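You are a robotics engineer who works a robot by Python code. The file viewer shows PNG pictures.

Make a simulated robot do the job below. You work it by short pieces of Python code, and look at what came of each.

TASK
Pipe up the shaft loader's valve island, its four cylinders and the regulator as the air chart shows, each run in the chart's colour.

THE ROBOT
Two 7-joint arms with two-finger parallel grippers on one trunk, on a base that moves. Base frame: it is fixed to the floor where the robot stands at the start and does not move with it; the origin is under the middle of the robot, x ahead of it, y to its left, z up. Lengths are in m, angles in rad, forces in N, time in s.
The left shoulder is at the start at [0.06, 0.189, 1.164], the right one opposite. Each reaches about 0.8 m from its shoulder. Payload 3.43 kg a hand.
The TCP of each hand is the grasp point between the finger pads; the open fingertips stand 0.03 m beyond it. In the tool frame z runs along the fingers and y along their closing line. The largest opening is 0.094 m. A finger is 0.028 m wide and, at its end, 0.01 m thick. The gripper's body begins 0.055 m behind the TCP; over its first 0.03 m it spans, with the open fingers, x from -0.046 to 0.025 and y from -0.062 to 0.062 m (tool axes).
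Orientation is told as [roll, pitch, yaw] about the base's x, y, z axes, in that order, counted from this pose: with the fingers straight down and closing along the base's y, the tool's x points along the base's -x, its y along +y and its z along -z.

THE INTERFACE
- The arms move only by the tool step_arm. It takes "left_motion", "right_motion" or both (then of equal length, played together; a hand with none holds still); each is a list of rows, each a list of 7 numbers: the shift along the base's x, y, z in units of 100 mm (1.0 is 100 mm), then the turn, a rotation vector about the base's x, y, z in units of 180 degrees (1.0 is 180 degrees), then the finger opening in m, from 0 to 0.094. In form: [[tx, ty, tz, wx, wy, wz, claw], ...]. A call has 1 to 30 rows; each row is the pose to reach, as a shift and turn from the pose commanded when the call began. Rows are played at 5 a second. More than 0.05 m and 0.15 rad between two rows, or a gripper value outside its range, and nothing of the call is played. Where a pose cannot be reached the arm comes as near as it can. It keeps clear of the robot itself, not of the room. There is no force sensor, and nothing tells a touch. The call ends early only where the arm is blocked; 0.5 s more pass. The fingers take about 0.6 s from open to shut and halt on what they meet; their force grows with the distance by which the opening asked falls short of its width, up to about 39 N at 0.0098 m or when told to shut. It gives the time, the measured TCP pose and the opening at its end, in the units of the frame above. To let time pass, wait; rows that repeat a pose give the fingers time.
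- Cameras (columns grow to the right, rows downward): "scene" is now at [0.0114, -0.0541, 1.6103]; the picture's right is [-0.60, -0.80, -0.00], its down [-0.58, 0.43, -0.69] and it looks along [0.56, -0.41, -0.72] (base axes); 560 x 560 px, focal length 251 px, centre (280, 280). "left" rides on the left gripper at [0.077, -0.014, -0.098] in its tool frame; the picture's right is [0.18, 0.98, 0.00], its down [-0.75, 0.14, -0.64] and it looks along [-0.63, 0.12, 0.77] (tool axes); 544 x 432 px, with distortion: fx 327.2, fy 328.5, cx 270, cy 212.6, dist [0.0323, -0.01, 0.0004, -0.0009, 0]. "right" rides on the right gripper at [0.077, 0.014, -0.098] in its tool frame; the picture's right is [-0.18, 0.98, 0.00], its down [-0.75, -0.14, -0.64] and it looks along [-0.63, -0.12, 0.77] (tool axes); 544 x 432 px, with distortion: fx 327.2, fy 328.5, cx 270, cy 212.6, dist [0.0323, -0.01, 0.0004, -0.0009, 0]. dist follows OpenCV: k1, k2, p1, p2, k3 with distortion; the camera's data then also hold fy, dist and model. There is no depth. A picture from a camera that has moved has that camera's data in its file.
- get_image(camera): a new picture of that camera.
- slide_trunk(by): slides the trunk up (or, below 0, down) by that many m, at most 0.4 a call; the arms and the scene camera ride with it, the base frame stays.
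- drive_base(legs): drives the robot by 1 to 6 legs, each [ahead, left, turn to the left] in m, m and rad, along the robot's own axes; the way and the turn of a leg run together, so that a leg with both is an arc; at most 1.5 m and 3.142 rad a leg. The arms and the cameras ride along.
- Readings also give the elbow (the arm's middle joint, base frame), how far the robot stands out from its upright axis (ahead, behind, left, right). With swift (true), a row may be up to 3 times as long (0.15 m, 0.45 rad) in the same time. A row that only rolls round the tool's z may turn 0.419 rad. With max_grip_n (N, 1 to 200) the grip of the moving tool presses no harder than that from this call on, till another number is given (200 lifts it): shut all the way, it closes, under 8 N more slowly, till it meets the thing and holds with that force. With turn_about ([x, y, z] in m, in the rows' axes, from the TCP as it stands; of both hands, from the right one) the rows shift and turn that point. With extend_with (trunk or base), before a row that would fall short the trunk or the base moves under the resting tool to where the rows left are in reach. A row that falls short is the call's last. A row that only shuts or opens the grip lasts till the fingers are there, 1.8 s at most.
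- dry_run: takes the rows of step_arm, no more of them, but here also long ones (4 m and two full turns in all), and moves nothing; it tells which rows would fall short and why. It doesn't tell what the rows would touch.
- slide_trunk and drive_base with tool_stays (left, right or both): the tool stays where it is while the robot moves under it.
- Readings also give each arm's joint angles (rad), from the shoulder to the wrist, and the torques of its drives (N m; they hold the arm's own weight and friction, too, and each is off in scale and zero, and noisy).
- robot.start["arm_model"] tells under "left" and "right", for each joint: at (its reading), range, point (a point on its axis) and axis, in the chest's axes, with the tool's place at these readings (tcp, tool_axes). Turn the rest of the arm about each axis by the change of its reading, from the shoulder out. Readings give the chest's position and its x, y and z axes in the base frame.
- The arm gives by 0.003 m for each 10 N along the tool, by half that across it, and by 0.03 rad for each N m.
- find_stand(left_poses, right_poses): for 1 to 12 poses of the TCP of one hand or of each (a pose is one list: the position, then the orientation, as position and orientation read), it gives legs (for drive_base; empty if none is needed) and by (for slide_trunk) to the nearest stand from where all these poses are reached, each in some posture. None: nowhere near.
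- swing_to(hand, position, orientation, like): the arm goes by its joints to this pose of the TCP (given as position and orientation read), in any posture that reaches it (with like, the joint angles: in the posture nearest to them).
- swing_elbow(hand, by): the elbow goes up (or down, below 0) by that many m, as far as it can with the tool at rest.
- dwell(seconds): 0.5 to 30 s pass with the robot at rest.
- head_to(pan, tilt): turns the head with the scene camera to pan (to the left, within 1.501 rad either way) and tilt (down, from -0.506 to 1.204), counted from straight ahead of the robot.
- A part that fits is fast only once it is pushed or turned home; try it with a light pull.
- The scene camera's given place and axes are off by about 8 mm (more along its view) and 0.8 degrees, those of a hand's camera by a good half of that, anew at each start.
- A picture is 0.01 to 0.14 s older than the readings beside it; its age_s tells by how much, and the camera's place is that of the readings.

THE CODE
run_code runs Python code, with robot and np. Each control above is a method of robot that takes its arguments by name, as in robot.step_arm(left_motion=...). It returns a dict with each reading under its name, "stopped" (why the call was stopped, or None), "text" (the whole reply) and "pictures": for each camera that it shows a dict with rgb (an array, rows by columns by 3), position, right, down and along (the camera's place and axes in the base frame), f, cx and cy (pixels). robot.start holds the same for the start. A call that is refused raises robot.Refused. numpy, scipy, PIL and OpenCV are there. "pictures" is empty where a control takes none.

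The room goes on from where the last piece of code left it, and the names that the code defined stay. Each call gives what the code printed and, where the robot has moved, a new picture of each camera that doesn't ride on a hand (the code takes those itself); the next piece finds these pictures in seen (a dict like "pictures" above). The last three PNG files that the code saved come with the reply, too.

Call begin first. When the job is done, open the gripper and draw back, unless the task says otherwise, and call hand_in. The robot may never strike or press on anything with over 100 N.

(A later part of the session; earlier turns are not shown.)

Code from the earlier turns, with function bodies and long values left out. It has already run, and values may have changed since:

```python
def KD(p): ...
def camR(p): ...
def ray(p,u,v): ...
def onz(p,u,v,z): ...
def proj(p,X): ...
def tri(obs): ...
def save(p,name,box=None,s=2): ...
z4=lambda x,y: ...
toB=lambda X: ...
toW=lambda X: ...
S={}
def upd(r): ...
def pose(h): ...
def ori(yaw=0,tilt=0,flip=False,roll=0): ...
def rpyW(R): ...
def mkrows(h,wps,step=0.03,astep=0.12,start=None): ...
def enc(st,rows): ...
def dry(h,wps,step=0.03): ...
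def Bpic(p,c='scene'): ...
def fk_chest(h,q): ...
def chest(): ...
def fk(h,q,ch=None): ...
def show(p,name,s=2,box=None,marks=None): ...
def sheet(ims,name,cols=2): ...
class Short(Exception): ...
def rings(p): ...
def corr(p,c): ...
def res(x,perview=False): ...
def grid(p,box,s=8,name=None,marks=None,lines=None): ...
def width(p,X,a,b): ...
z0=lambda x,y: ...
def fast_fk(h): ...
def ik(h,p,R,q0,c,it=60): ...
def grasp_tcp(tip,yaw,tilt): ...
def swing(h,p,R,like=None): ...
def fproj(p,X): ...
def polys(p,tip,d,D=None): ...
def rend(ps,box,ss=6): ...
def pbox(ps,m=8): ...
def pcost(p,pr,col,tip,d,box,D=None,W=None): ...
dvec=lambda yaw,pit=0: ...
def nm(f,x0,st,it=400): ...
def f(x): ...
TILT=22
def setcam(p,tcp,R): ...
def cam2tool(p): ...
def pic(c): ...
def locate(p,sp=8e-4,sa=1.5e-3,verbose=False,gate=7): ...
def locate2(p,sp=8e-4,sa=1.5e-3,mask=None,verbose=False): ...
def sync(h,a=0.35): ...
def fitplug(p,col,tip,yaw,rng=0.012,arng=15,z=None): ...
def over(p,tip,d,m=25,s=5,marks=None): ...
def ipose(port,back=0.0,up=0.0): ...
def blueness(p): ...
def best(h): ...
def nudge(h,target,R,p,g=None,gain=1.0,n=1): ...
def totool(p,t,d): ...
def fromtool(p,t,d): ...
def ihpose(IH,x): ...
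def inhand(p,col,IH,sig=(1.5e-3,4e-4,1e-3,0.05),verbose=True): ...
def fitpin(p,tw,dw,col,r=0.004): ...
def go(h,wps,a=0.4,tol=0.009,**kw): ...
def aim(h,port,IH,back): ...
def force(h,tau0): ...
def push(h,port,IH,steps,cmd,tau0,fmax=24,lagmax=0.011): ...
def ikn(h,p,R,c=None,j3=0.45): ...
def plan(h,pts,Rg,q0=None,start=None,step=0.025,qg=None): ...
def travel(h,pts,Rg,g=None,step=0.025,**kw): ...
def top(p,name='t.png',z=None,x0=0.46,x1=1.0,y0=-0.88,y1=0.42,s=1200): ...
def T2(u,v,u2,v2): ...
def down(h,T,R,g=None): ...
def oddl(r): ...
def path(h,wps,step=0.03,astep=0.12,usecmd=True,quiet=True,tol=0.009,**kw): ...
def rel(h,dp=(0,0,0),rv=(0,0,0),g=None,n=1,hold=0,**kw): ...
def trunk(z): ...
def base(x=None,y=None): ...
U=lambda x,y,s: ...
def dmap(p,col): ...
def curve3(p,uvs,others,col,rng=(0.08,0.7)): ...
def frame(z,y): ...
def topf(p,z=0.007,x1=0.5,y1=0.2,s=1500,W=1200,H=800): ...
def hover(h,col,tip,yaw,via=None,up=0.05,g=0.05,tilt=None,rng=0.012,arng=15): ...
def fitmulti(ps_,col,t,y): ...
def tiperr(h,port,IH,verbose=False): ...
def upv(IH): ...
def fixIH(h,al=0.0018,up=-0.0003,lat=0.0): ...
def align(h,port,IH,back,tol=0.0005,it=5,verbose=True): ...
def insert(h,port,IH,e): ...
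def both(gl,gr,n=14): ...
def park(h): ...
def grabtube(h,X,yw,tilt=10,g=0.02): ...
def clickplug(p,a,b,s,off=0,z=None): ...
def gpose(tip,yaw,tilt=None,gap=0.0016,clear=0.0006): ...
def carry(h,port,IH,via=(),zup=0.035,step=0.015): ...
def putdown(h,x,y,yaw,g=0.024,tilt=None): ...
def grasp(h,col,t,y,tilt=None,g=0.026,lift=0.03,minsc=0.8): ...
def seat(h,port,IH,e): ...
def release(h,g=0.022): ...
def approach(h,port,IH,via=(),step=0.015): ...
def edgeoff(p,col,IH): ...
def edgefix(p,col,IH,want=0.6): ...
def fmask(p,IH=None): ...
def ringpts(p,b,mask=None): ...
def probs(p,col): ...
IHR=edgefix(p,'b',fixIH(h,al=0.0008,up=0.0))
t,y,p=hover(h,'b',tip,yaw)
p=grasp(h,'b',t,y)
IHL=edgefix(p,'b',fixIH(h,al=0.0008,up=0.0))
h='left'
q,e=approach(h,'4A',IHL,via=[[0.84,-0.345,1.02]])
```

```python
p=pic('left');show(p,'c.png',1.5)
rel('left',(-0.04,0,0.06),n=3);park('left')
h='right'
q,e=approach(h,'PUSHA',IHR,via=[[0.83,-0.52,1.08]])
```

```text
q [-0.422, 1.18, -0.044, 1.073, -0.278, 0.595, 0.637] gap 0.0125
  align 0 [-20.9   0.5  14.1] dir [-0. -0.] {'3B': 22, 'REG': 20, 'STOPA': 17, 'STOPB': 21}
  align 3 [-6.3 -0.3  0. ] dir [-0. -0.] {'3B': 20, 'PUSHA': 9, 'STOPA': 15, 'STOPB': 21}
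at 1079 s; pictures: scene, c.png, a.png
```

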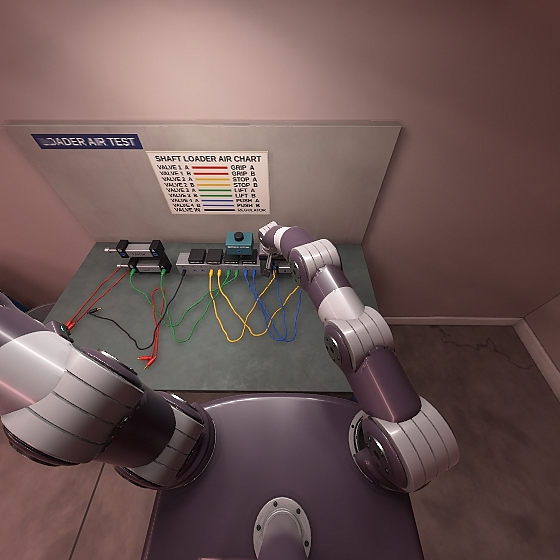

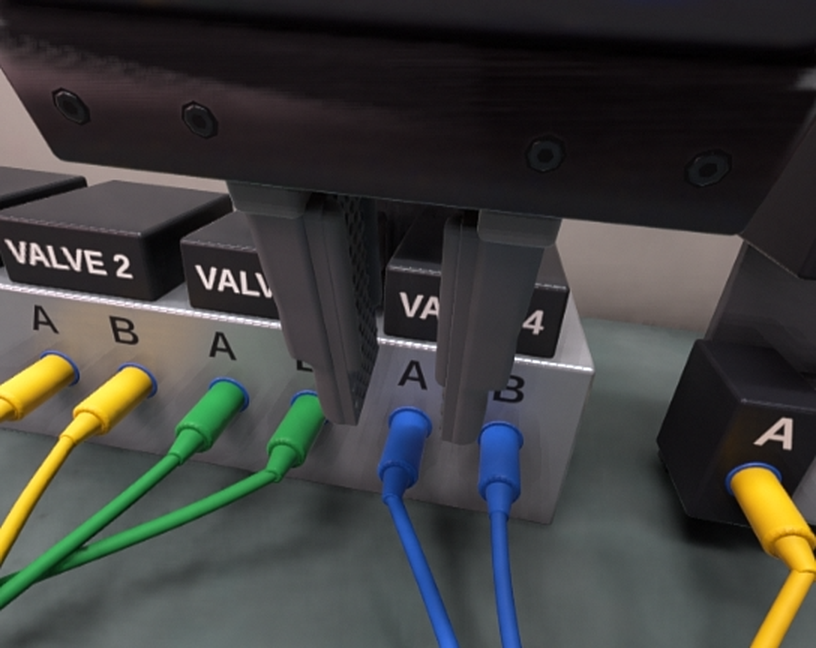

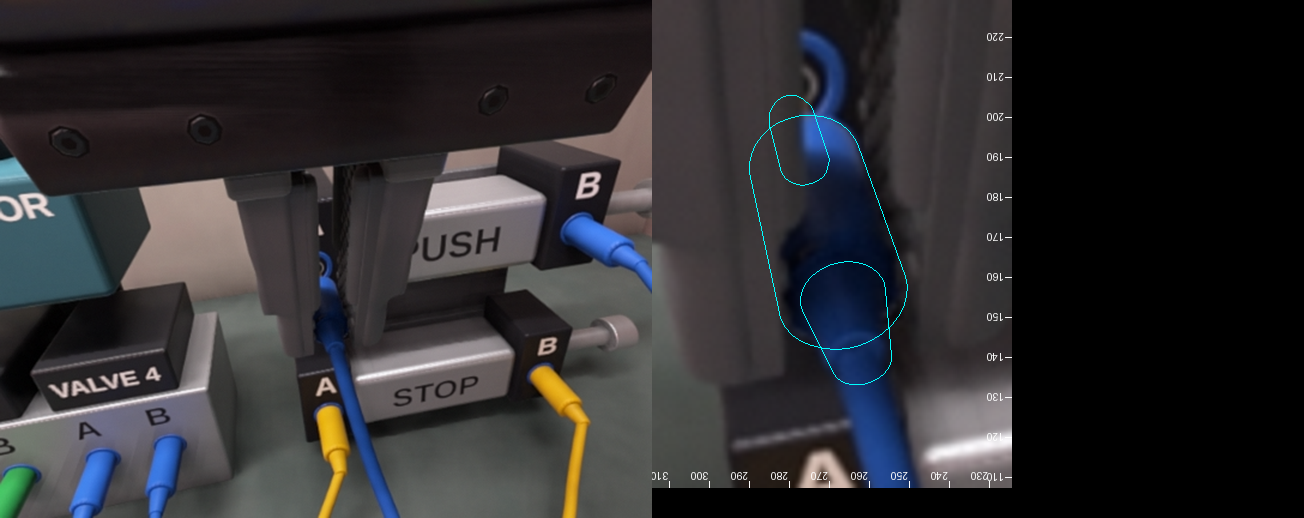

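```python
seat(h,'PUSHA',IHR,e)
p=pic('right');show(p,'c.png',1.5)
rel('right',(-0.04,0,0.04),n=3);park('right')
```

```text
cmd 3.0 tip [ 1.4  0.7 -0.9] F [2. 1. 0.] gap 0.0125
  cmd 6.0 tip [ 3.5 -0.1 -0.7] F [ 3.  1. -0.] gap 0.0125
  cmd 9.0 tip [ 6.7 -0.1 -0.7] F [3. 2. 1.] gap 0.0125
  cmd 12.0 tip [ 8.2 -0.2 -0.8] F [6. 2. 2.] gap 0.0125
  cmd 15.0 tip [ 9.4 -0.2 -0.8] F [9. 3. 2.] gap 0.0125
  cmd 18.0 tip [13.  -0.3 -0.9] F [8. 3. 2.] gap 0.0124
  cmd 21.0 tip [13.7 -0.5 -0.9] F [11.  2.  4.] gap 0.0125
  cmd 24.0 tip [14.3 -0.5 -1. ] F [14.  3.  6.] gap 0.0125
  cmd 16.3 tip [15.9 -0.4 -0.5] F [3. 2. 2.] gap 0.0125
  cmd 14.3 tip [14.2 -0.4 -0.7] F [-1.  2. -0.] gap 0.0125
  cmd 12.3 tip [14.1 -0.5 -0.7] F [-4.  2. -0.] gap 0.0124
  deepest 14.3, under pull 14.1 (F -4)
at 1093 s; pictures: scene, b.png, c.png
```

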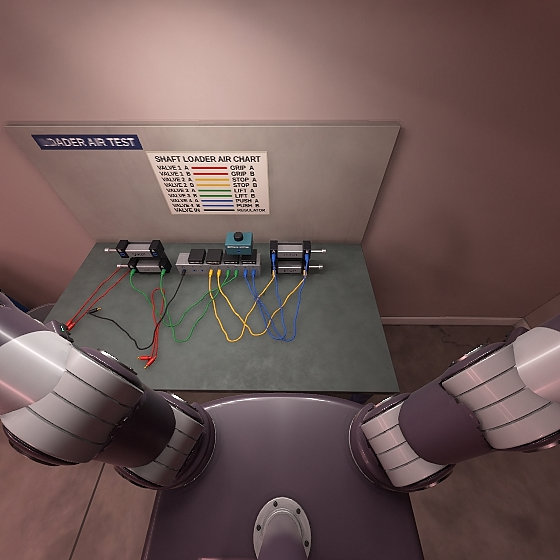

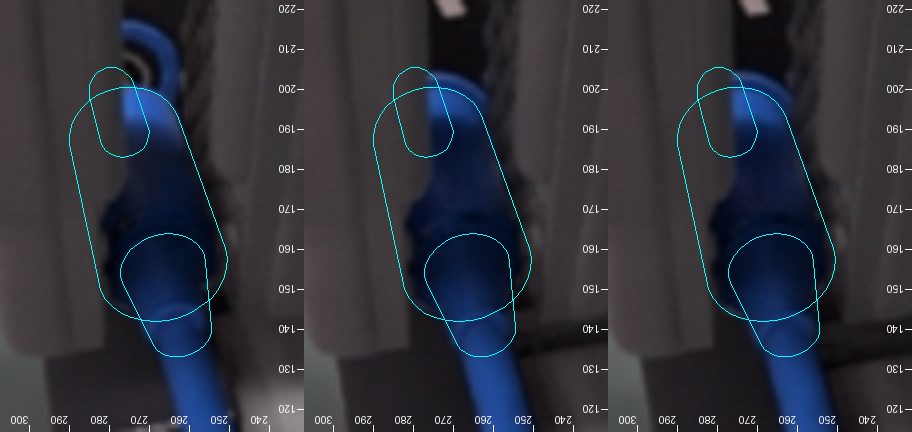

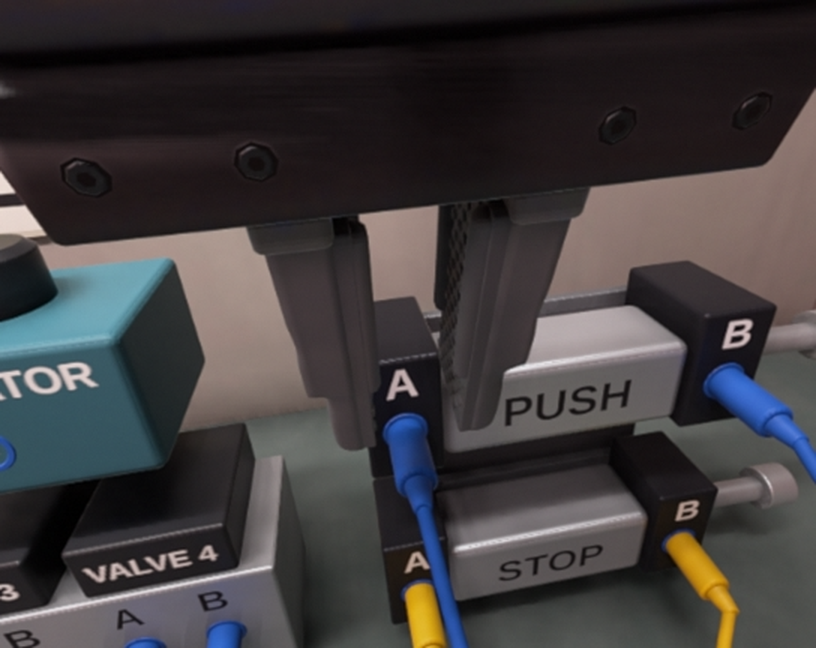

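```python
base(x=0.275,y=-0.04)
ps=pic('scene');top(ps)
top(ps,'a.png',x0=0.52,x1=1.08,y0=-0.25,y1=0.42,s=2000)
print(pose('left')[0],pose('right')[0])
```

```text
base [ 0.2769 -0.0391  1.244 ] 0.08 None
[0.5244 0.4982 1.102 ] [ 0.511  -0.5805  1.0987]
at 1096 s; pictures: scene, t.png, a.png
```

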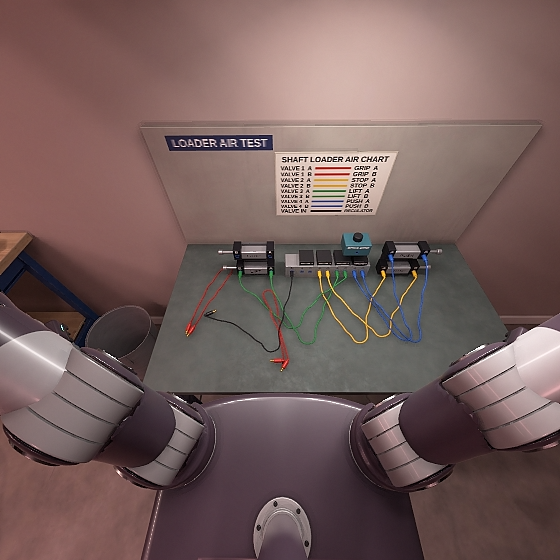

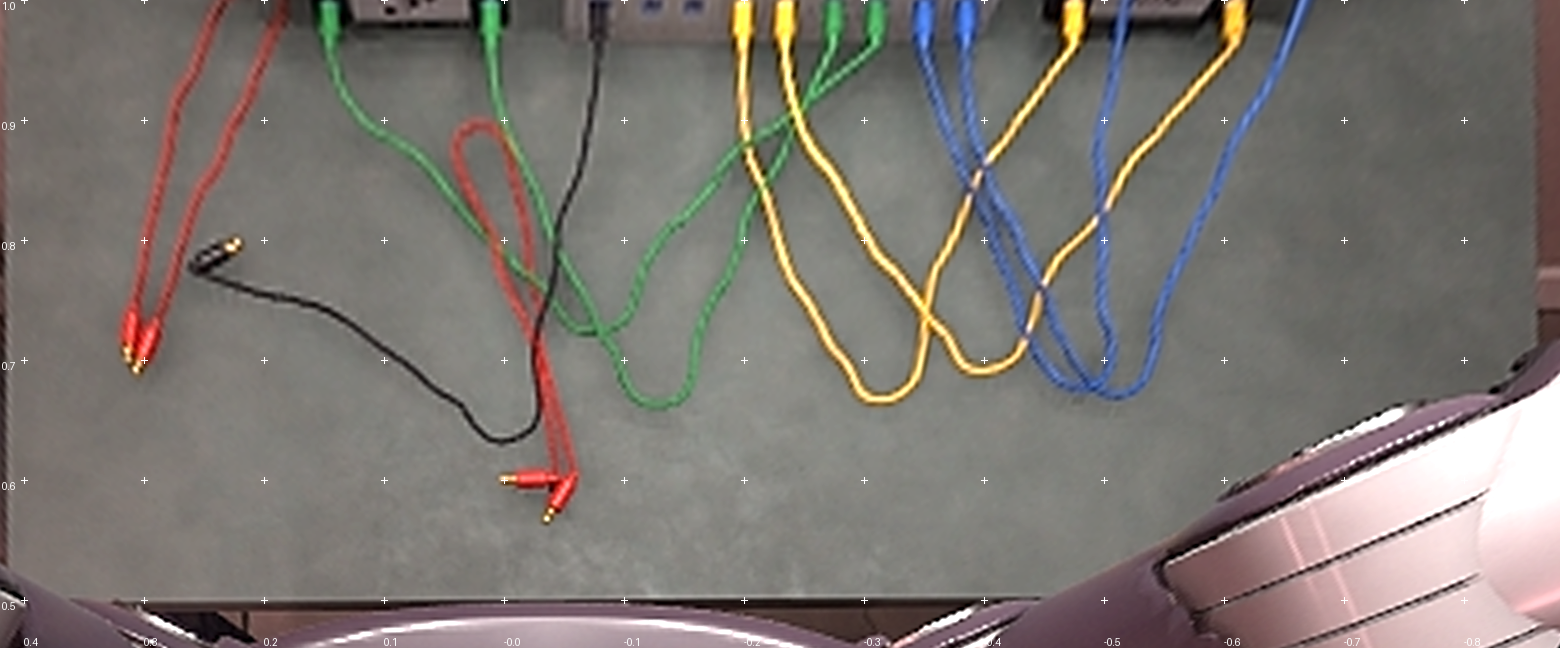

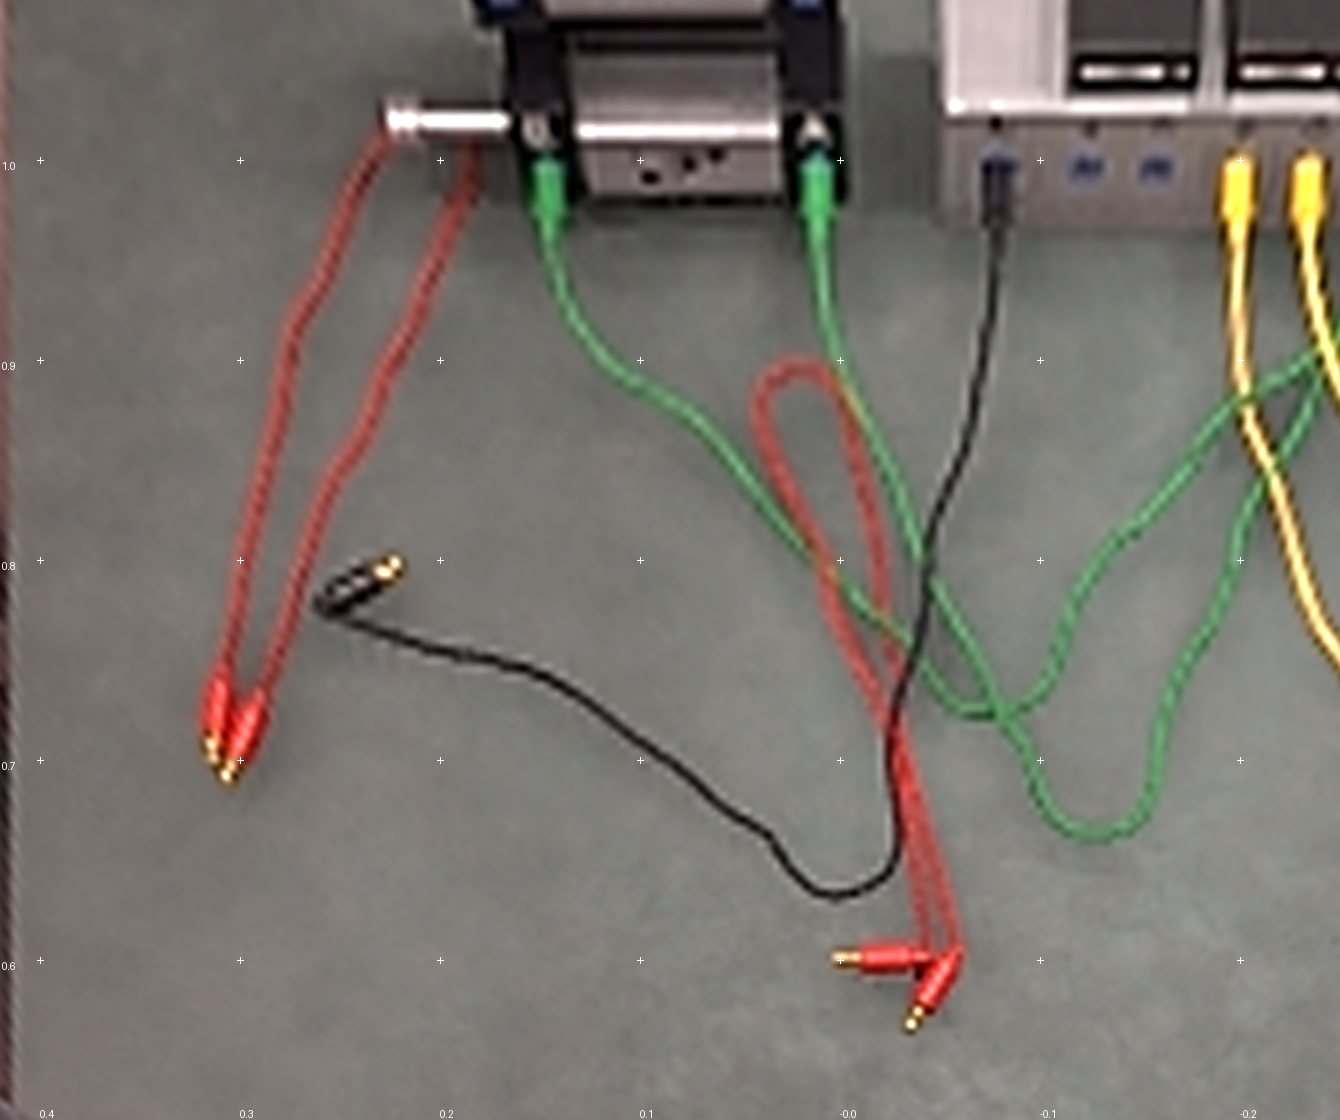

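```python
h='left'
travel(h,[[0.70,0.25,1.05],[0.752,0.185,0.93]],ori(76,10),g=0.04,step=0.035)
p=pic('left'); show(p,'a.png',2);print(S['left_joint angles'])
```

```text
[0.002, 0.661, 0.756, 1.285, -0.426, 0.426, 1.709]
at 1100 s; pictures: scene, a.png
```

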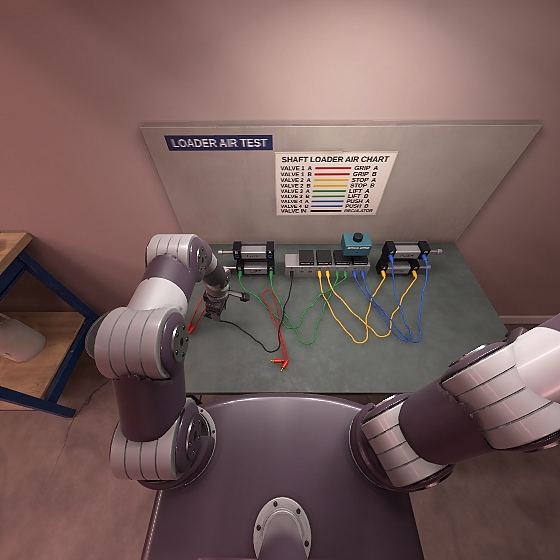

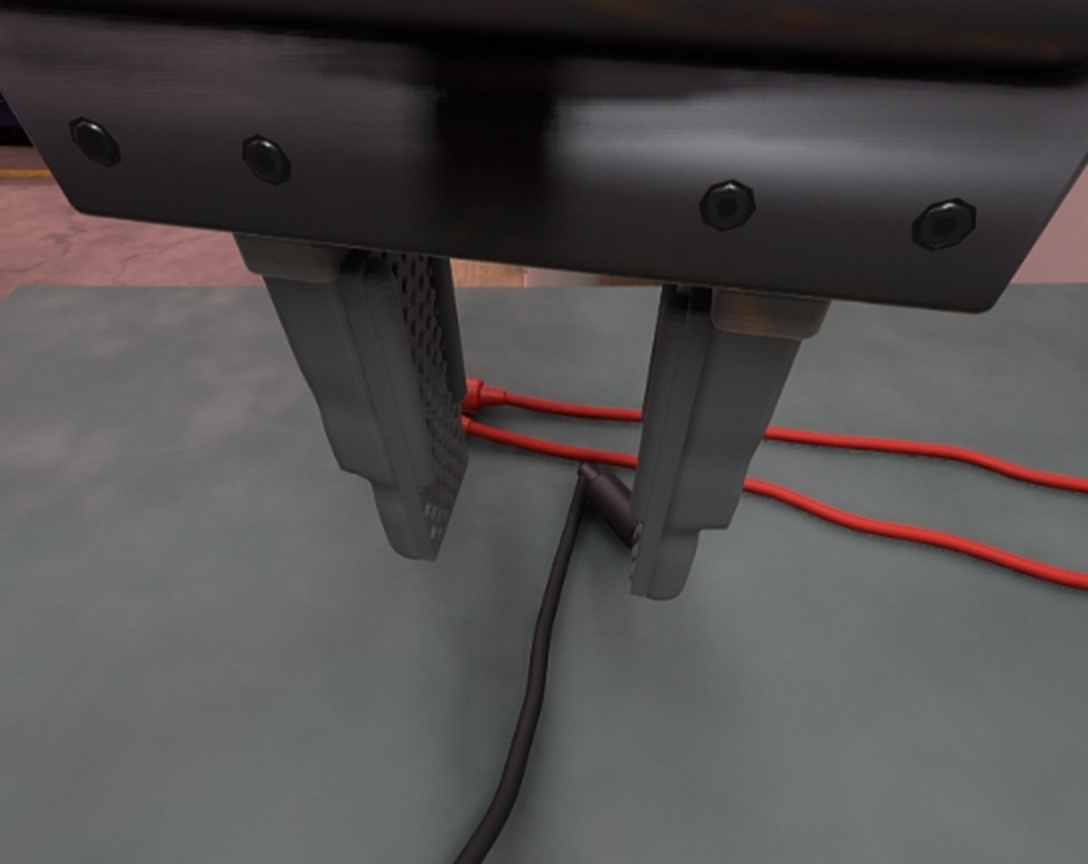

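```python
A=onz(p,*U(545,625,2),0.8435);B=onz(p,*U(533,700,2),0.8435);J=onz(p,*U(584,470,2),0.8476);print(A,B,J)
yw=np.degrees(np.arctan2(A[1]-B[1],A[0]-B[0]));print(yw)
X=(A+B)/2
T,R=grabtube(h,X,yw,10,g=0.016)
R2=ori(62,10)
go(h,[(T+[0.015,0.0,0.075],R2)],step=0.012)
p1=pic('left')
d=dvec(np.radians(62))
T1=T+[0.015,0.0,0.0]
go(h,[(T1+[0,0,0.055]-0.005*d,R2),(T1+[0,0,0.03]-0.03*d,R2),(T1+[0,0,0.002]-0.07*d,R2)],step=0.007)
rel(h,g=0.012);rel(h,(0,0,0.06),n=4)
Tn=T1-0.07*d
go(h,[(Tn+0.075*d+[0,0,0.08],ori(62,15),0.06)],step=0.03)
p=pic('left'); show(p,'a.png',2)
```

```text
[0.7555 0.2018 0.8435] [0.7508 0.1791 0.8435] [0.7734 0.2631 0.8476]
78.47342250895608
gap 0.0038
at 1112 s; pictures: scene, a.png
```

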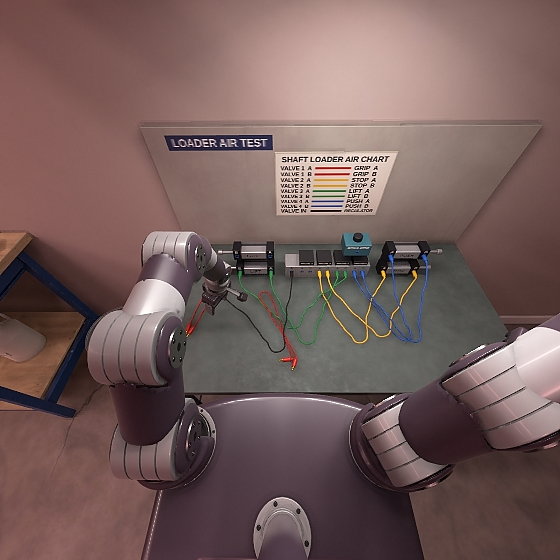

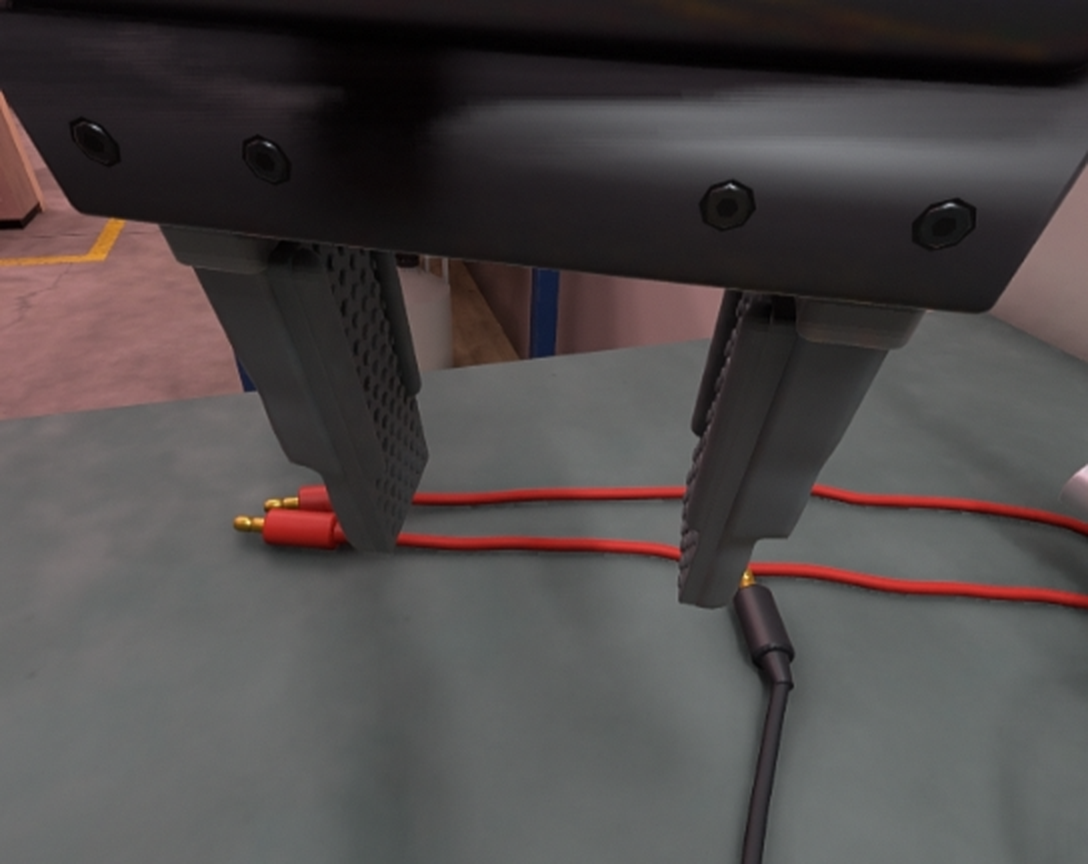

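```python
tip,yaw=clickplug(p,(745,570),(783,686),2,0.0);print(tip,yaw)
t,y,p=hover(h,'k',tip,yaw)
```

```text
[0.8666 0.234  0.8476] 71.72507307647435
hover [0.8657 0.2368 0.8476] 73.2 1.08 [-0.054, 0.981, 0.59, 0.86, -0.592, 0.696, 1.758]
at 1113 s; pictures: scene, a.png
```

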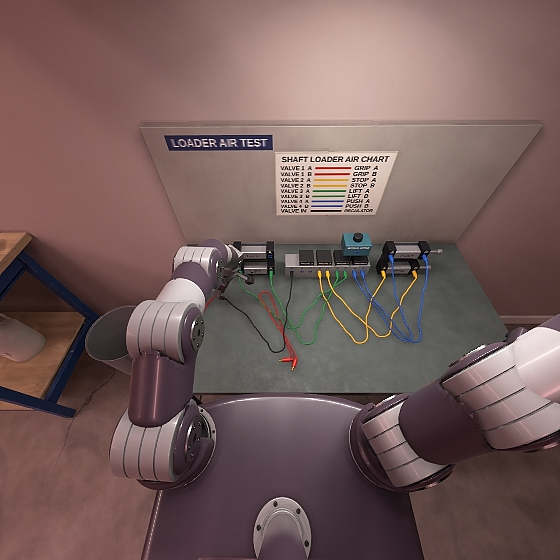

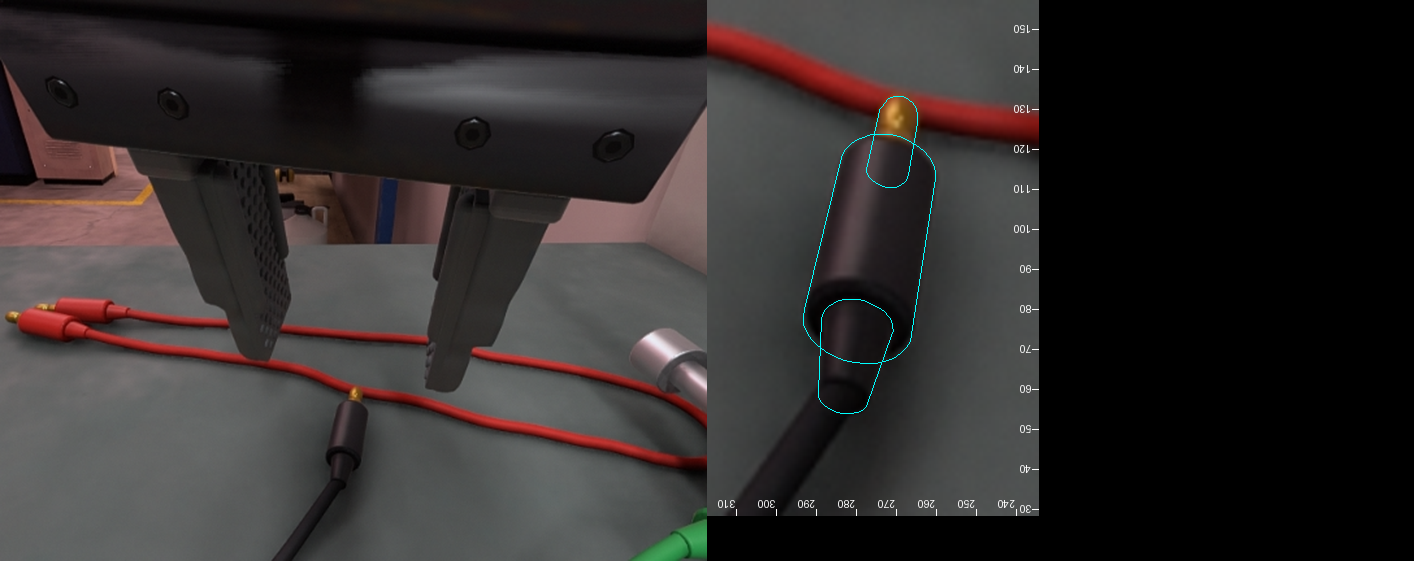

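```python
p=grasp(h,'k',t,y,minsc=0.6)
IHK=fixIH(h,al=0.0008,up=0.0)
try: IHK2=edgefix(p,'k',IHK);print(IHK2[0]-IHK[0])
except Exception as ex: print('edge',ex)
travel(h,[[0.80,0.18,1.02],[0.74,0.10,1.24]],ori(0,TILT),step=0.025)
base(x=0.275,y=-0.45)
top(pic('scene'));print(pose('left')[0])
```

```text
fit [0.8663 0.2357 0.8476] 73.5 1.05 hand-goal mm [-1.4  1.4 22.9]
  fit [0.8666 0.2333 0.8476] 73.1 0.84 hand-goal mm [1.8 2.8 1.3]
  fit [0.8665 0.2348 0.8476] 71.5 0.92 hand-goal mm [-0.2 -2.6  0.6]
  fit [0.8653 0.2353 0.8476] 71.8 0.92 hand-goal mm [ 0.2 -0.2  0.3]
  gap 0.0126 0.0126 IH [-27.1376   0.      40.1725] lat 0.4
  edge px [0.5 0.6 0.3 0.3 0.4 0.4]
[-0.0001  0.     -0.    ]
base [ 0.2738 -0.4566  1.2458] -0.3 None
[ 0.737  -0.3193  1.2412]
at 1125 s; pictures: scene, b.png, t.png
```

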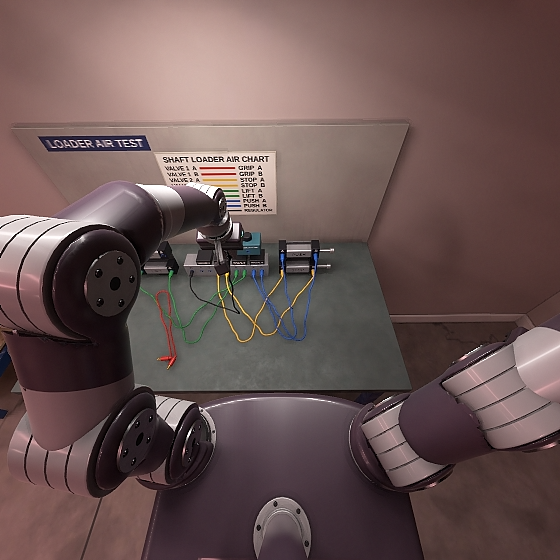

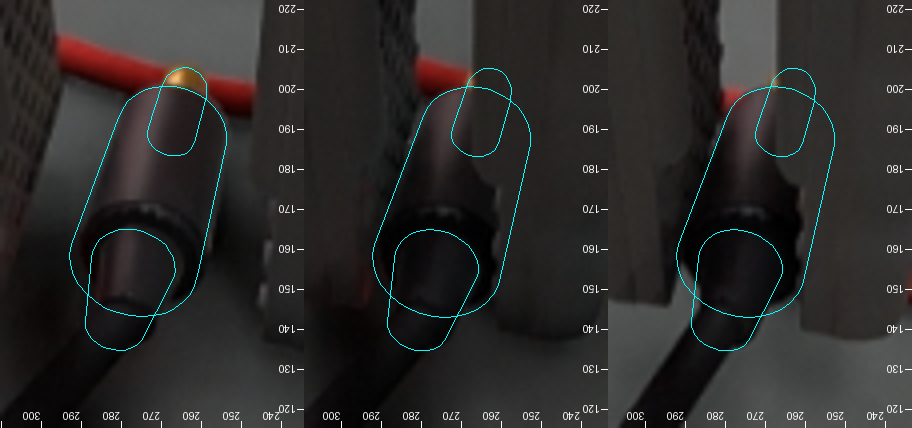

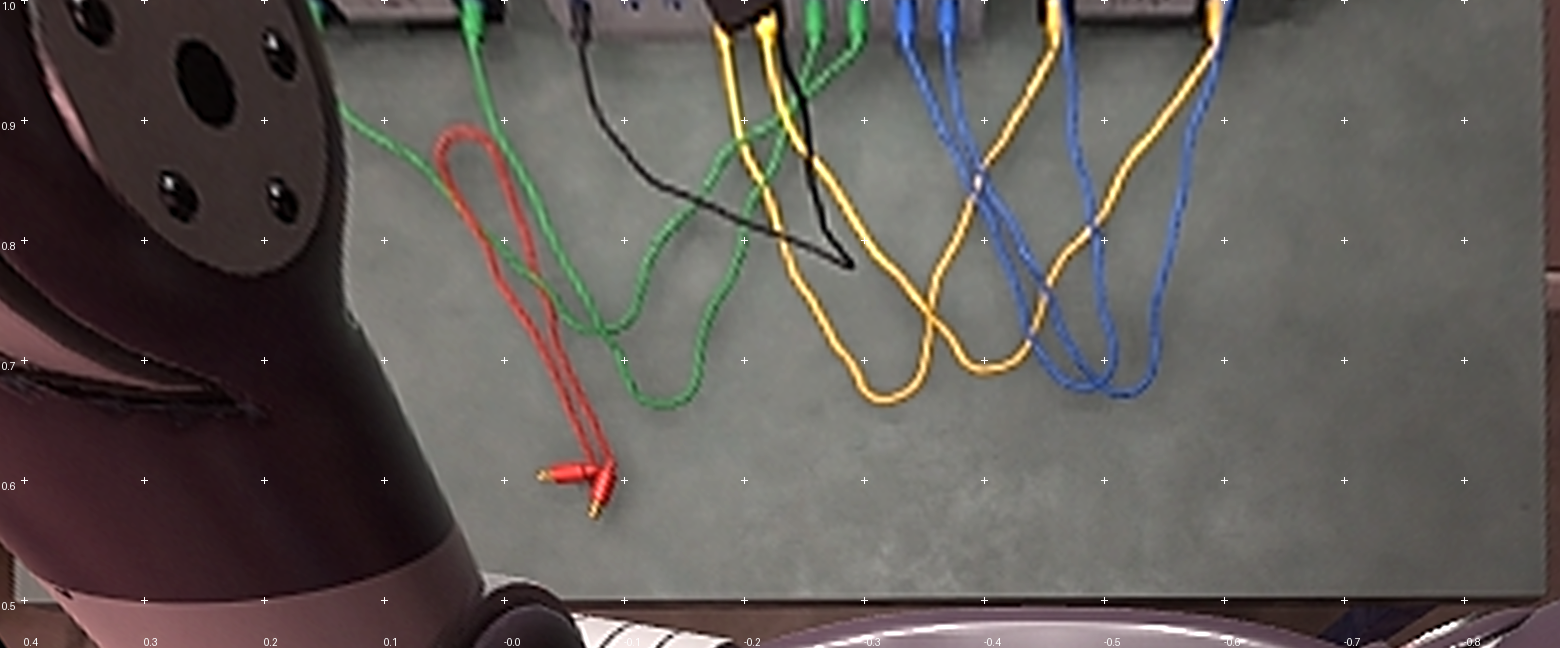

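```python
IHK=IHK2
q,e=approach(h,'REG',IHK,via=[[0.72,-0.33,1.08],[0.84,-0.33,1.07]])
```

```text
q [-0.113, 0.801, 0.415, 1.066, -0.098, 0.478, 0.199] gap 0.0126
  align 0 [-18.1  -0.4  13.6] dir [ 0.  -0.3] {'1A': 25, '1B': 34, '2A': 22, '2B': 22, '3A': 18, '3B': 23, 'STOPA': 20}
  align 2 [-6.  -0.4  0.1] dir [-0.  -0.2] {'1A': 20, '1B': 33, '2A': 20, '2B': 22, '3A': 24, '3B': 23, 'REG': 8, 'STOPA': 18}
at 1135 s; pictures: scene, a.png
```

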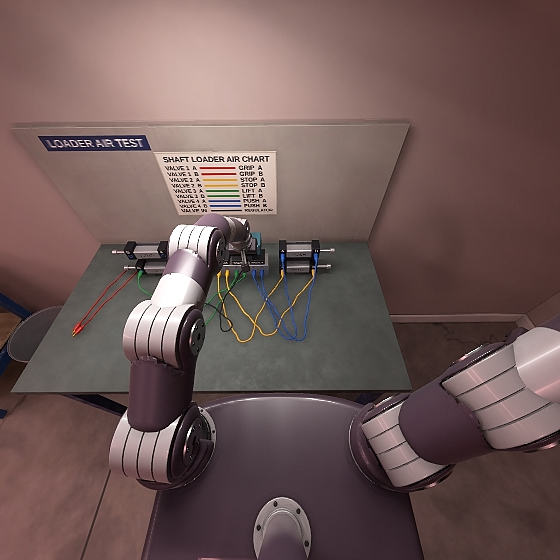

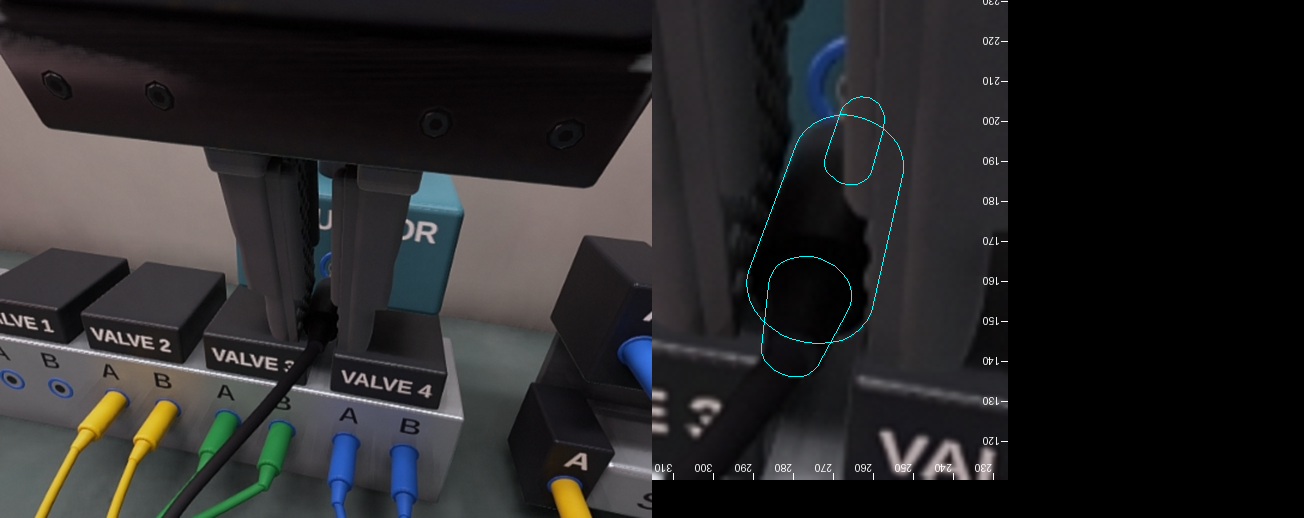

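```python
seat(h,'REG',IHK,e)
p=pic('left');show(p,'c.png',1.5)
```

```text
cmd 3.0 tip [2.7 0.1 0.2] F [ 0. -1.  2.] gap 0.0126
  cmd 6.0 tip [ 4.2 -0.1  0.1] F [ 2. -0.  1.] gap 0.0126
  cmd 9.0 tip [ 7.4 -0.3  0.2] F [ 3.  0. -0.] gap 0.0126
  cmd 12.0 tip [ 8.6 -0.3  0.1] F [ 5. -0. -0.] gap 0.0126
  cmd 15.0 tip [ 9.7 -0.3  0.1] F [ 8. -1.  0.] gap 0.0126
  cmd 18.0 tip [13.8 -0.1 -0.1] F [ 7. -0.  0.] gap 0.0126
  cmd 21.0 tip [14.5 -0.2 -0.4] F [11. -2.  1.] gap 0.0126
  cmd 24.0 tip [14.1 -0.1 -0.5] F [14. -2.  1.] gap 0.0126
  cmd 16.5 tip [14.1  0.  -0.4] F [ 3. -1.  2.] gap 0.0126
  cmd 14.5 tip [14.1 -0.1 -0.5] F [-0.  0.  2.] gap 0.0126
  cmd 12.5 tip [14.2 -0.1 -0.4] F [-3.  0.  2.] gap 0.0126
  cmd 10.5 tip [14.  -0.  -0.3] F [-6. -1.  1.] gap 0.0126
  deepest 14.5, under pull 14.0 (F -6)
at 1144 s; pictures: scene, b.png, c.png
```

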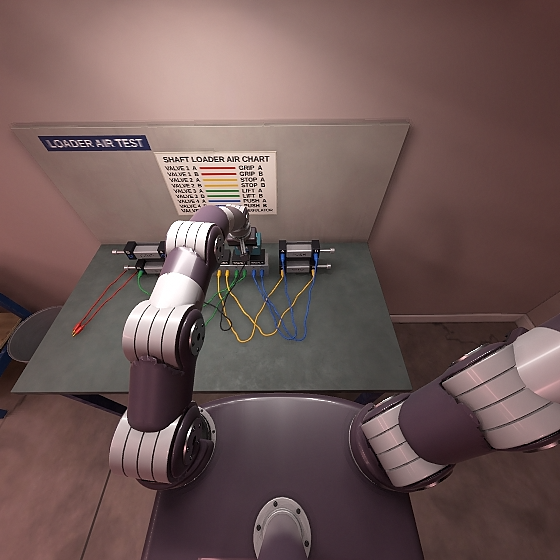

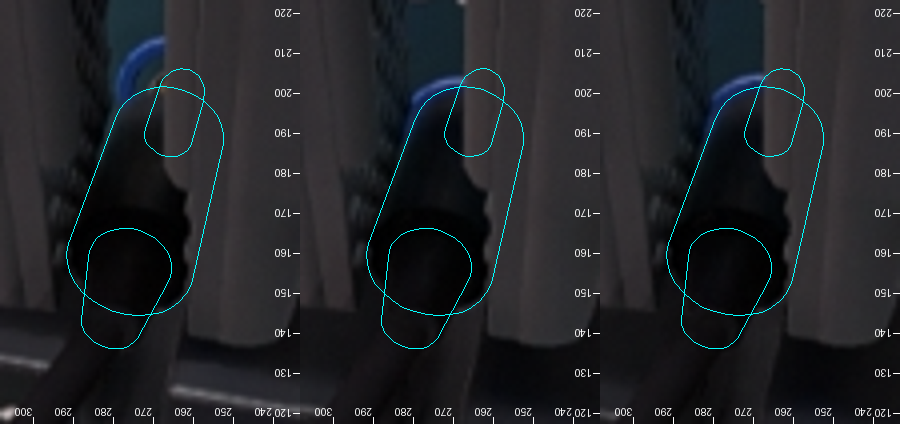

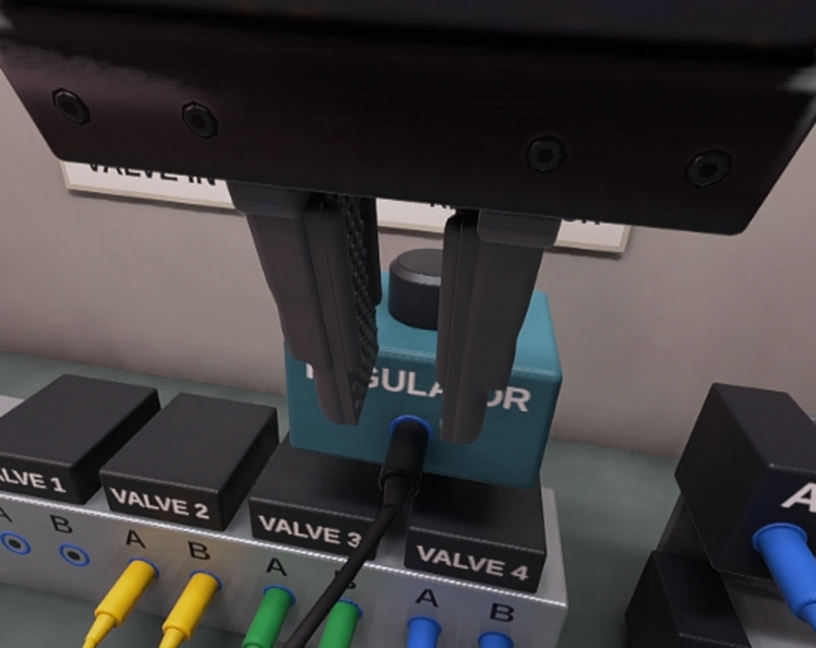

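```python
rel('left',(-0.04,0,0.04),n=3);park('left')
base(x=0.275,y=-0.02)
ps=pic('scene')
top(ps,'a.png',x0=0.48,x1=1.08,y0=-0.35,y1=0.42,s=2000)
```

```text
base [ 0.2741 -0.0225  1.2454] -0.26 None
at 1152 s; pictures: scene, a.png
```

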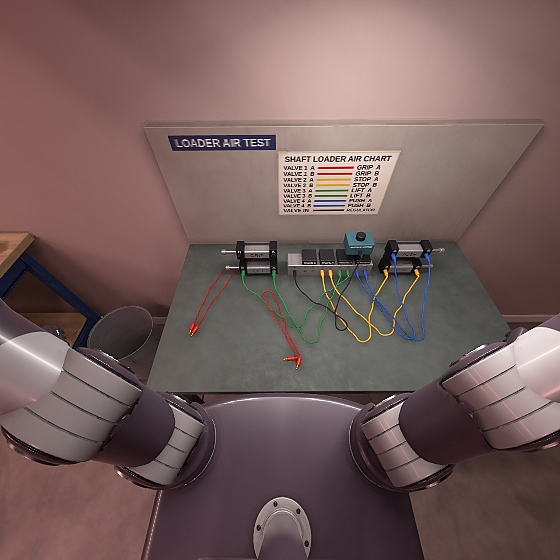

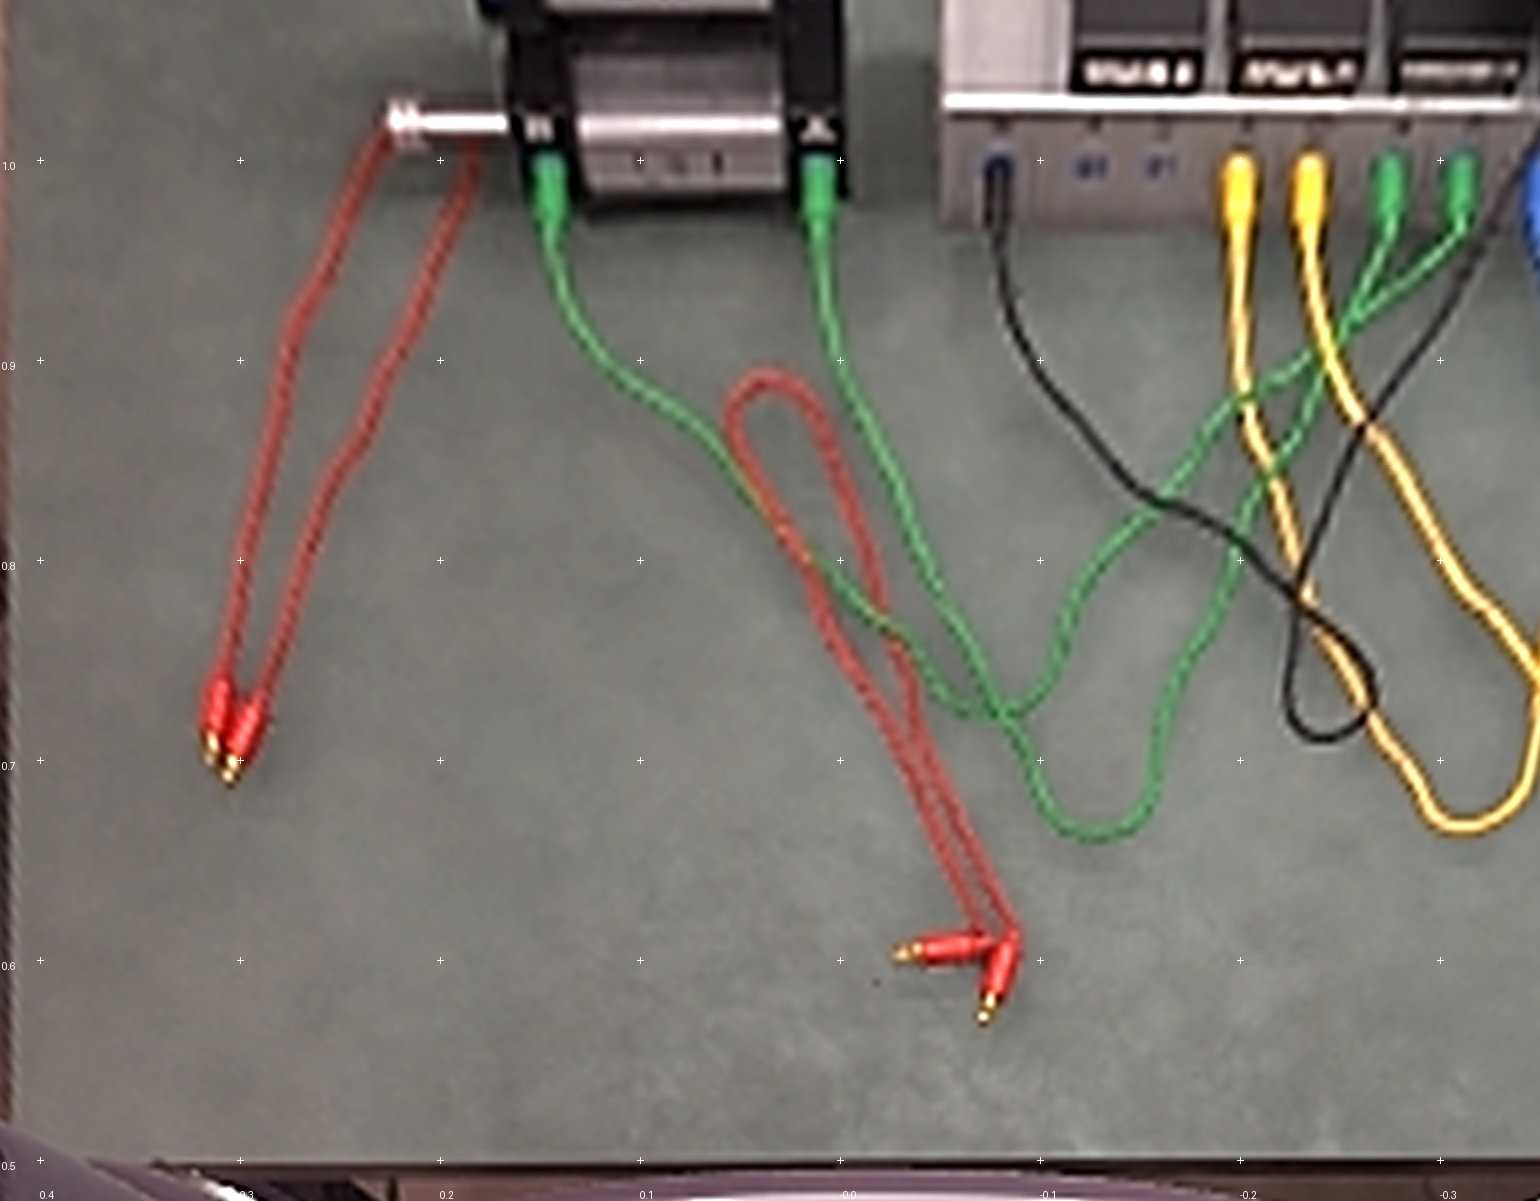

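```python
for P,tl in [((0.80,0.0,1.30),25),((0.80,0.0,1.42),40),((0.80,0.0,1.45),55),((0.66,0.0,1.42),30),((0.62,0.1,1.3),20)]:
    for yw in (20,-30,-70):
        print(P,tl,yw,ikn('left',np.array(P),ori(yw,tl)))
h='left'
travel(h,[[0.68,0.12,1.05],[0.738,-0.008,0.93]],ori(27,8),g=0.04,step=0.035)
p=pic('left'); show(p,'a.png',2);print(S['left_joint angles'])
```

```text
(0.8, 0.0, 1.3) 25 20 (array([-0.4688,  0.6032, -0.4063,  1.685 , -0.3817,  0.9599,  0.9862]), False)
(0.8, 0.0, 1.3) 25 -30 (array([-0.3078,  0.2461,  0.2232,  1.3765,  0.1174,  0.8728, -0.2721]), True)
(0.8, 0.0, 1.3) 25 -70 (array([-0.2073,  0.6045, -0.3962,  1.718 ,  0.4395,  0.9599, -1.2109]), False)
(0.8, 0.0, 1.42) 40 20 (array([-0.5293,  0.4177, -0.3624,  1.6527, -0.6204,  0.9599,  1.0941]), False)
(0.8, 0.0, 1.42) 40 -30 (array([-0.2818,  0.1299,  0.1393,  1.3195,  0.2002,  0.8803, -0.3158]), True)
(0.8, 0.0, 1.42) 40 -70 (array([-0.1537,  0.4201, -0.3516,  1.7084,  0.6983,  0.9599, -1.3148]), False)
(0.8, 0.0, 1.45) 55 20 (array([-0.6064,  0.2541, -0.1018,  1.5398, -0.9214,  0.9599,  1.2961]), False)
(0.8, 0.0, 1.45) 55 -30 (array([-0.2556, -0.0271,  0.2182,  1.457 ,  0.4   ,  0.5892, -0.495 ]), True)
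(0.8, 0.0, 1.45) 55 -70 (array([-0.0971,  0.269 , -0.1128,  1.614 ,  0.9937,  0.9599, -1.4855]), False)
(0.66, 0.0, 1.42) 30 20 (array([-0.6543, -0.027 , -0.1038,  1.9398, -0.4983,  0.9599,  1.1837]), False)
(0.66, 0.0, 1.42) 30 -30 (array([-0.4573,  0.0521, -0.386 ,  1.9686,  0.039 ,  0.9599, -0.0793]), False)
(0.66, 0.0, 1.42) 30 -70 (array([-0.2991, -0.0413, -0.0945,  1.9217,  0.4713,  0.9599, -1.092 ]), False)
(0.62, 0.1, 1.3) 20 20 (array([-0.3941, -0.3089,  0.2349,  2.0146, -0.2873,  0.9599,  0.8799]), True)
(0.62, 0.1, 1.3) 20 -30 (array([-0.1443, -0.3111,  0.1741,  2.0809,  0.164 ,  0.8792, -0.4639]), True)
(0.62, 0.1, 1.3) 20 -70 (array([-0.0322, -0.1293,  0.0243,  2.1445,  0.3845,  0.9599, -1.3819]), False)
[-0.457, 0.719, 0.679, 1.271, -0.281, 0.401, 1.187]
at 1156 s; pictures: scene, a.png
```

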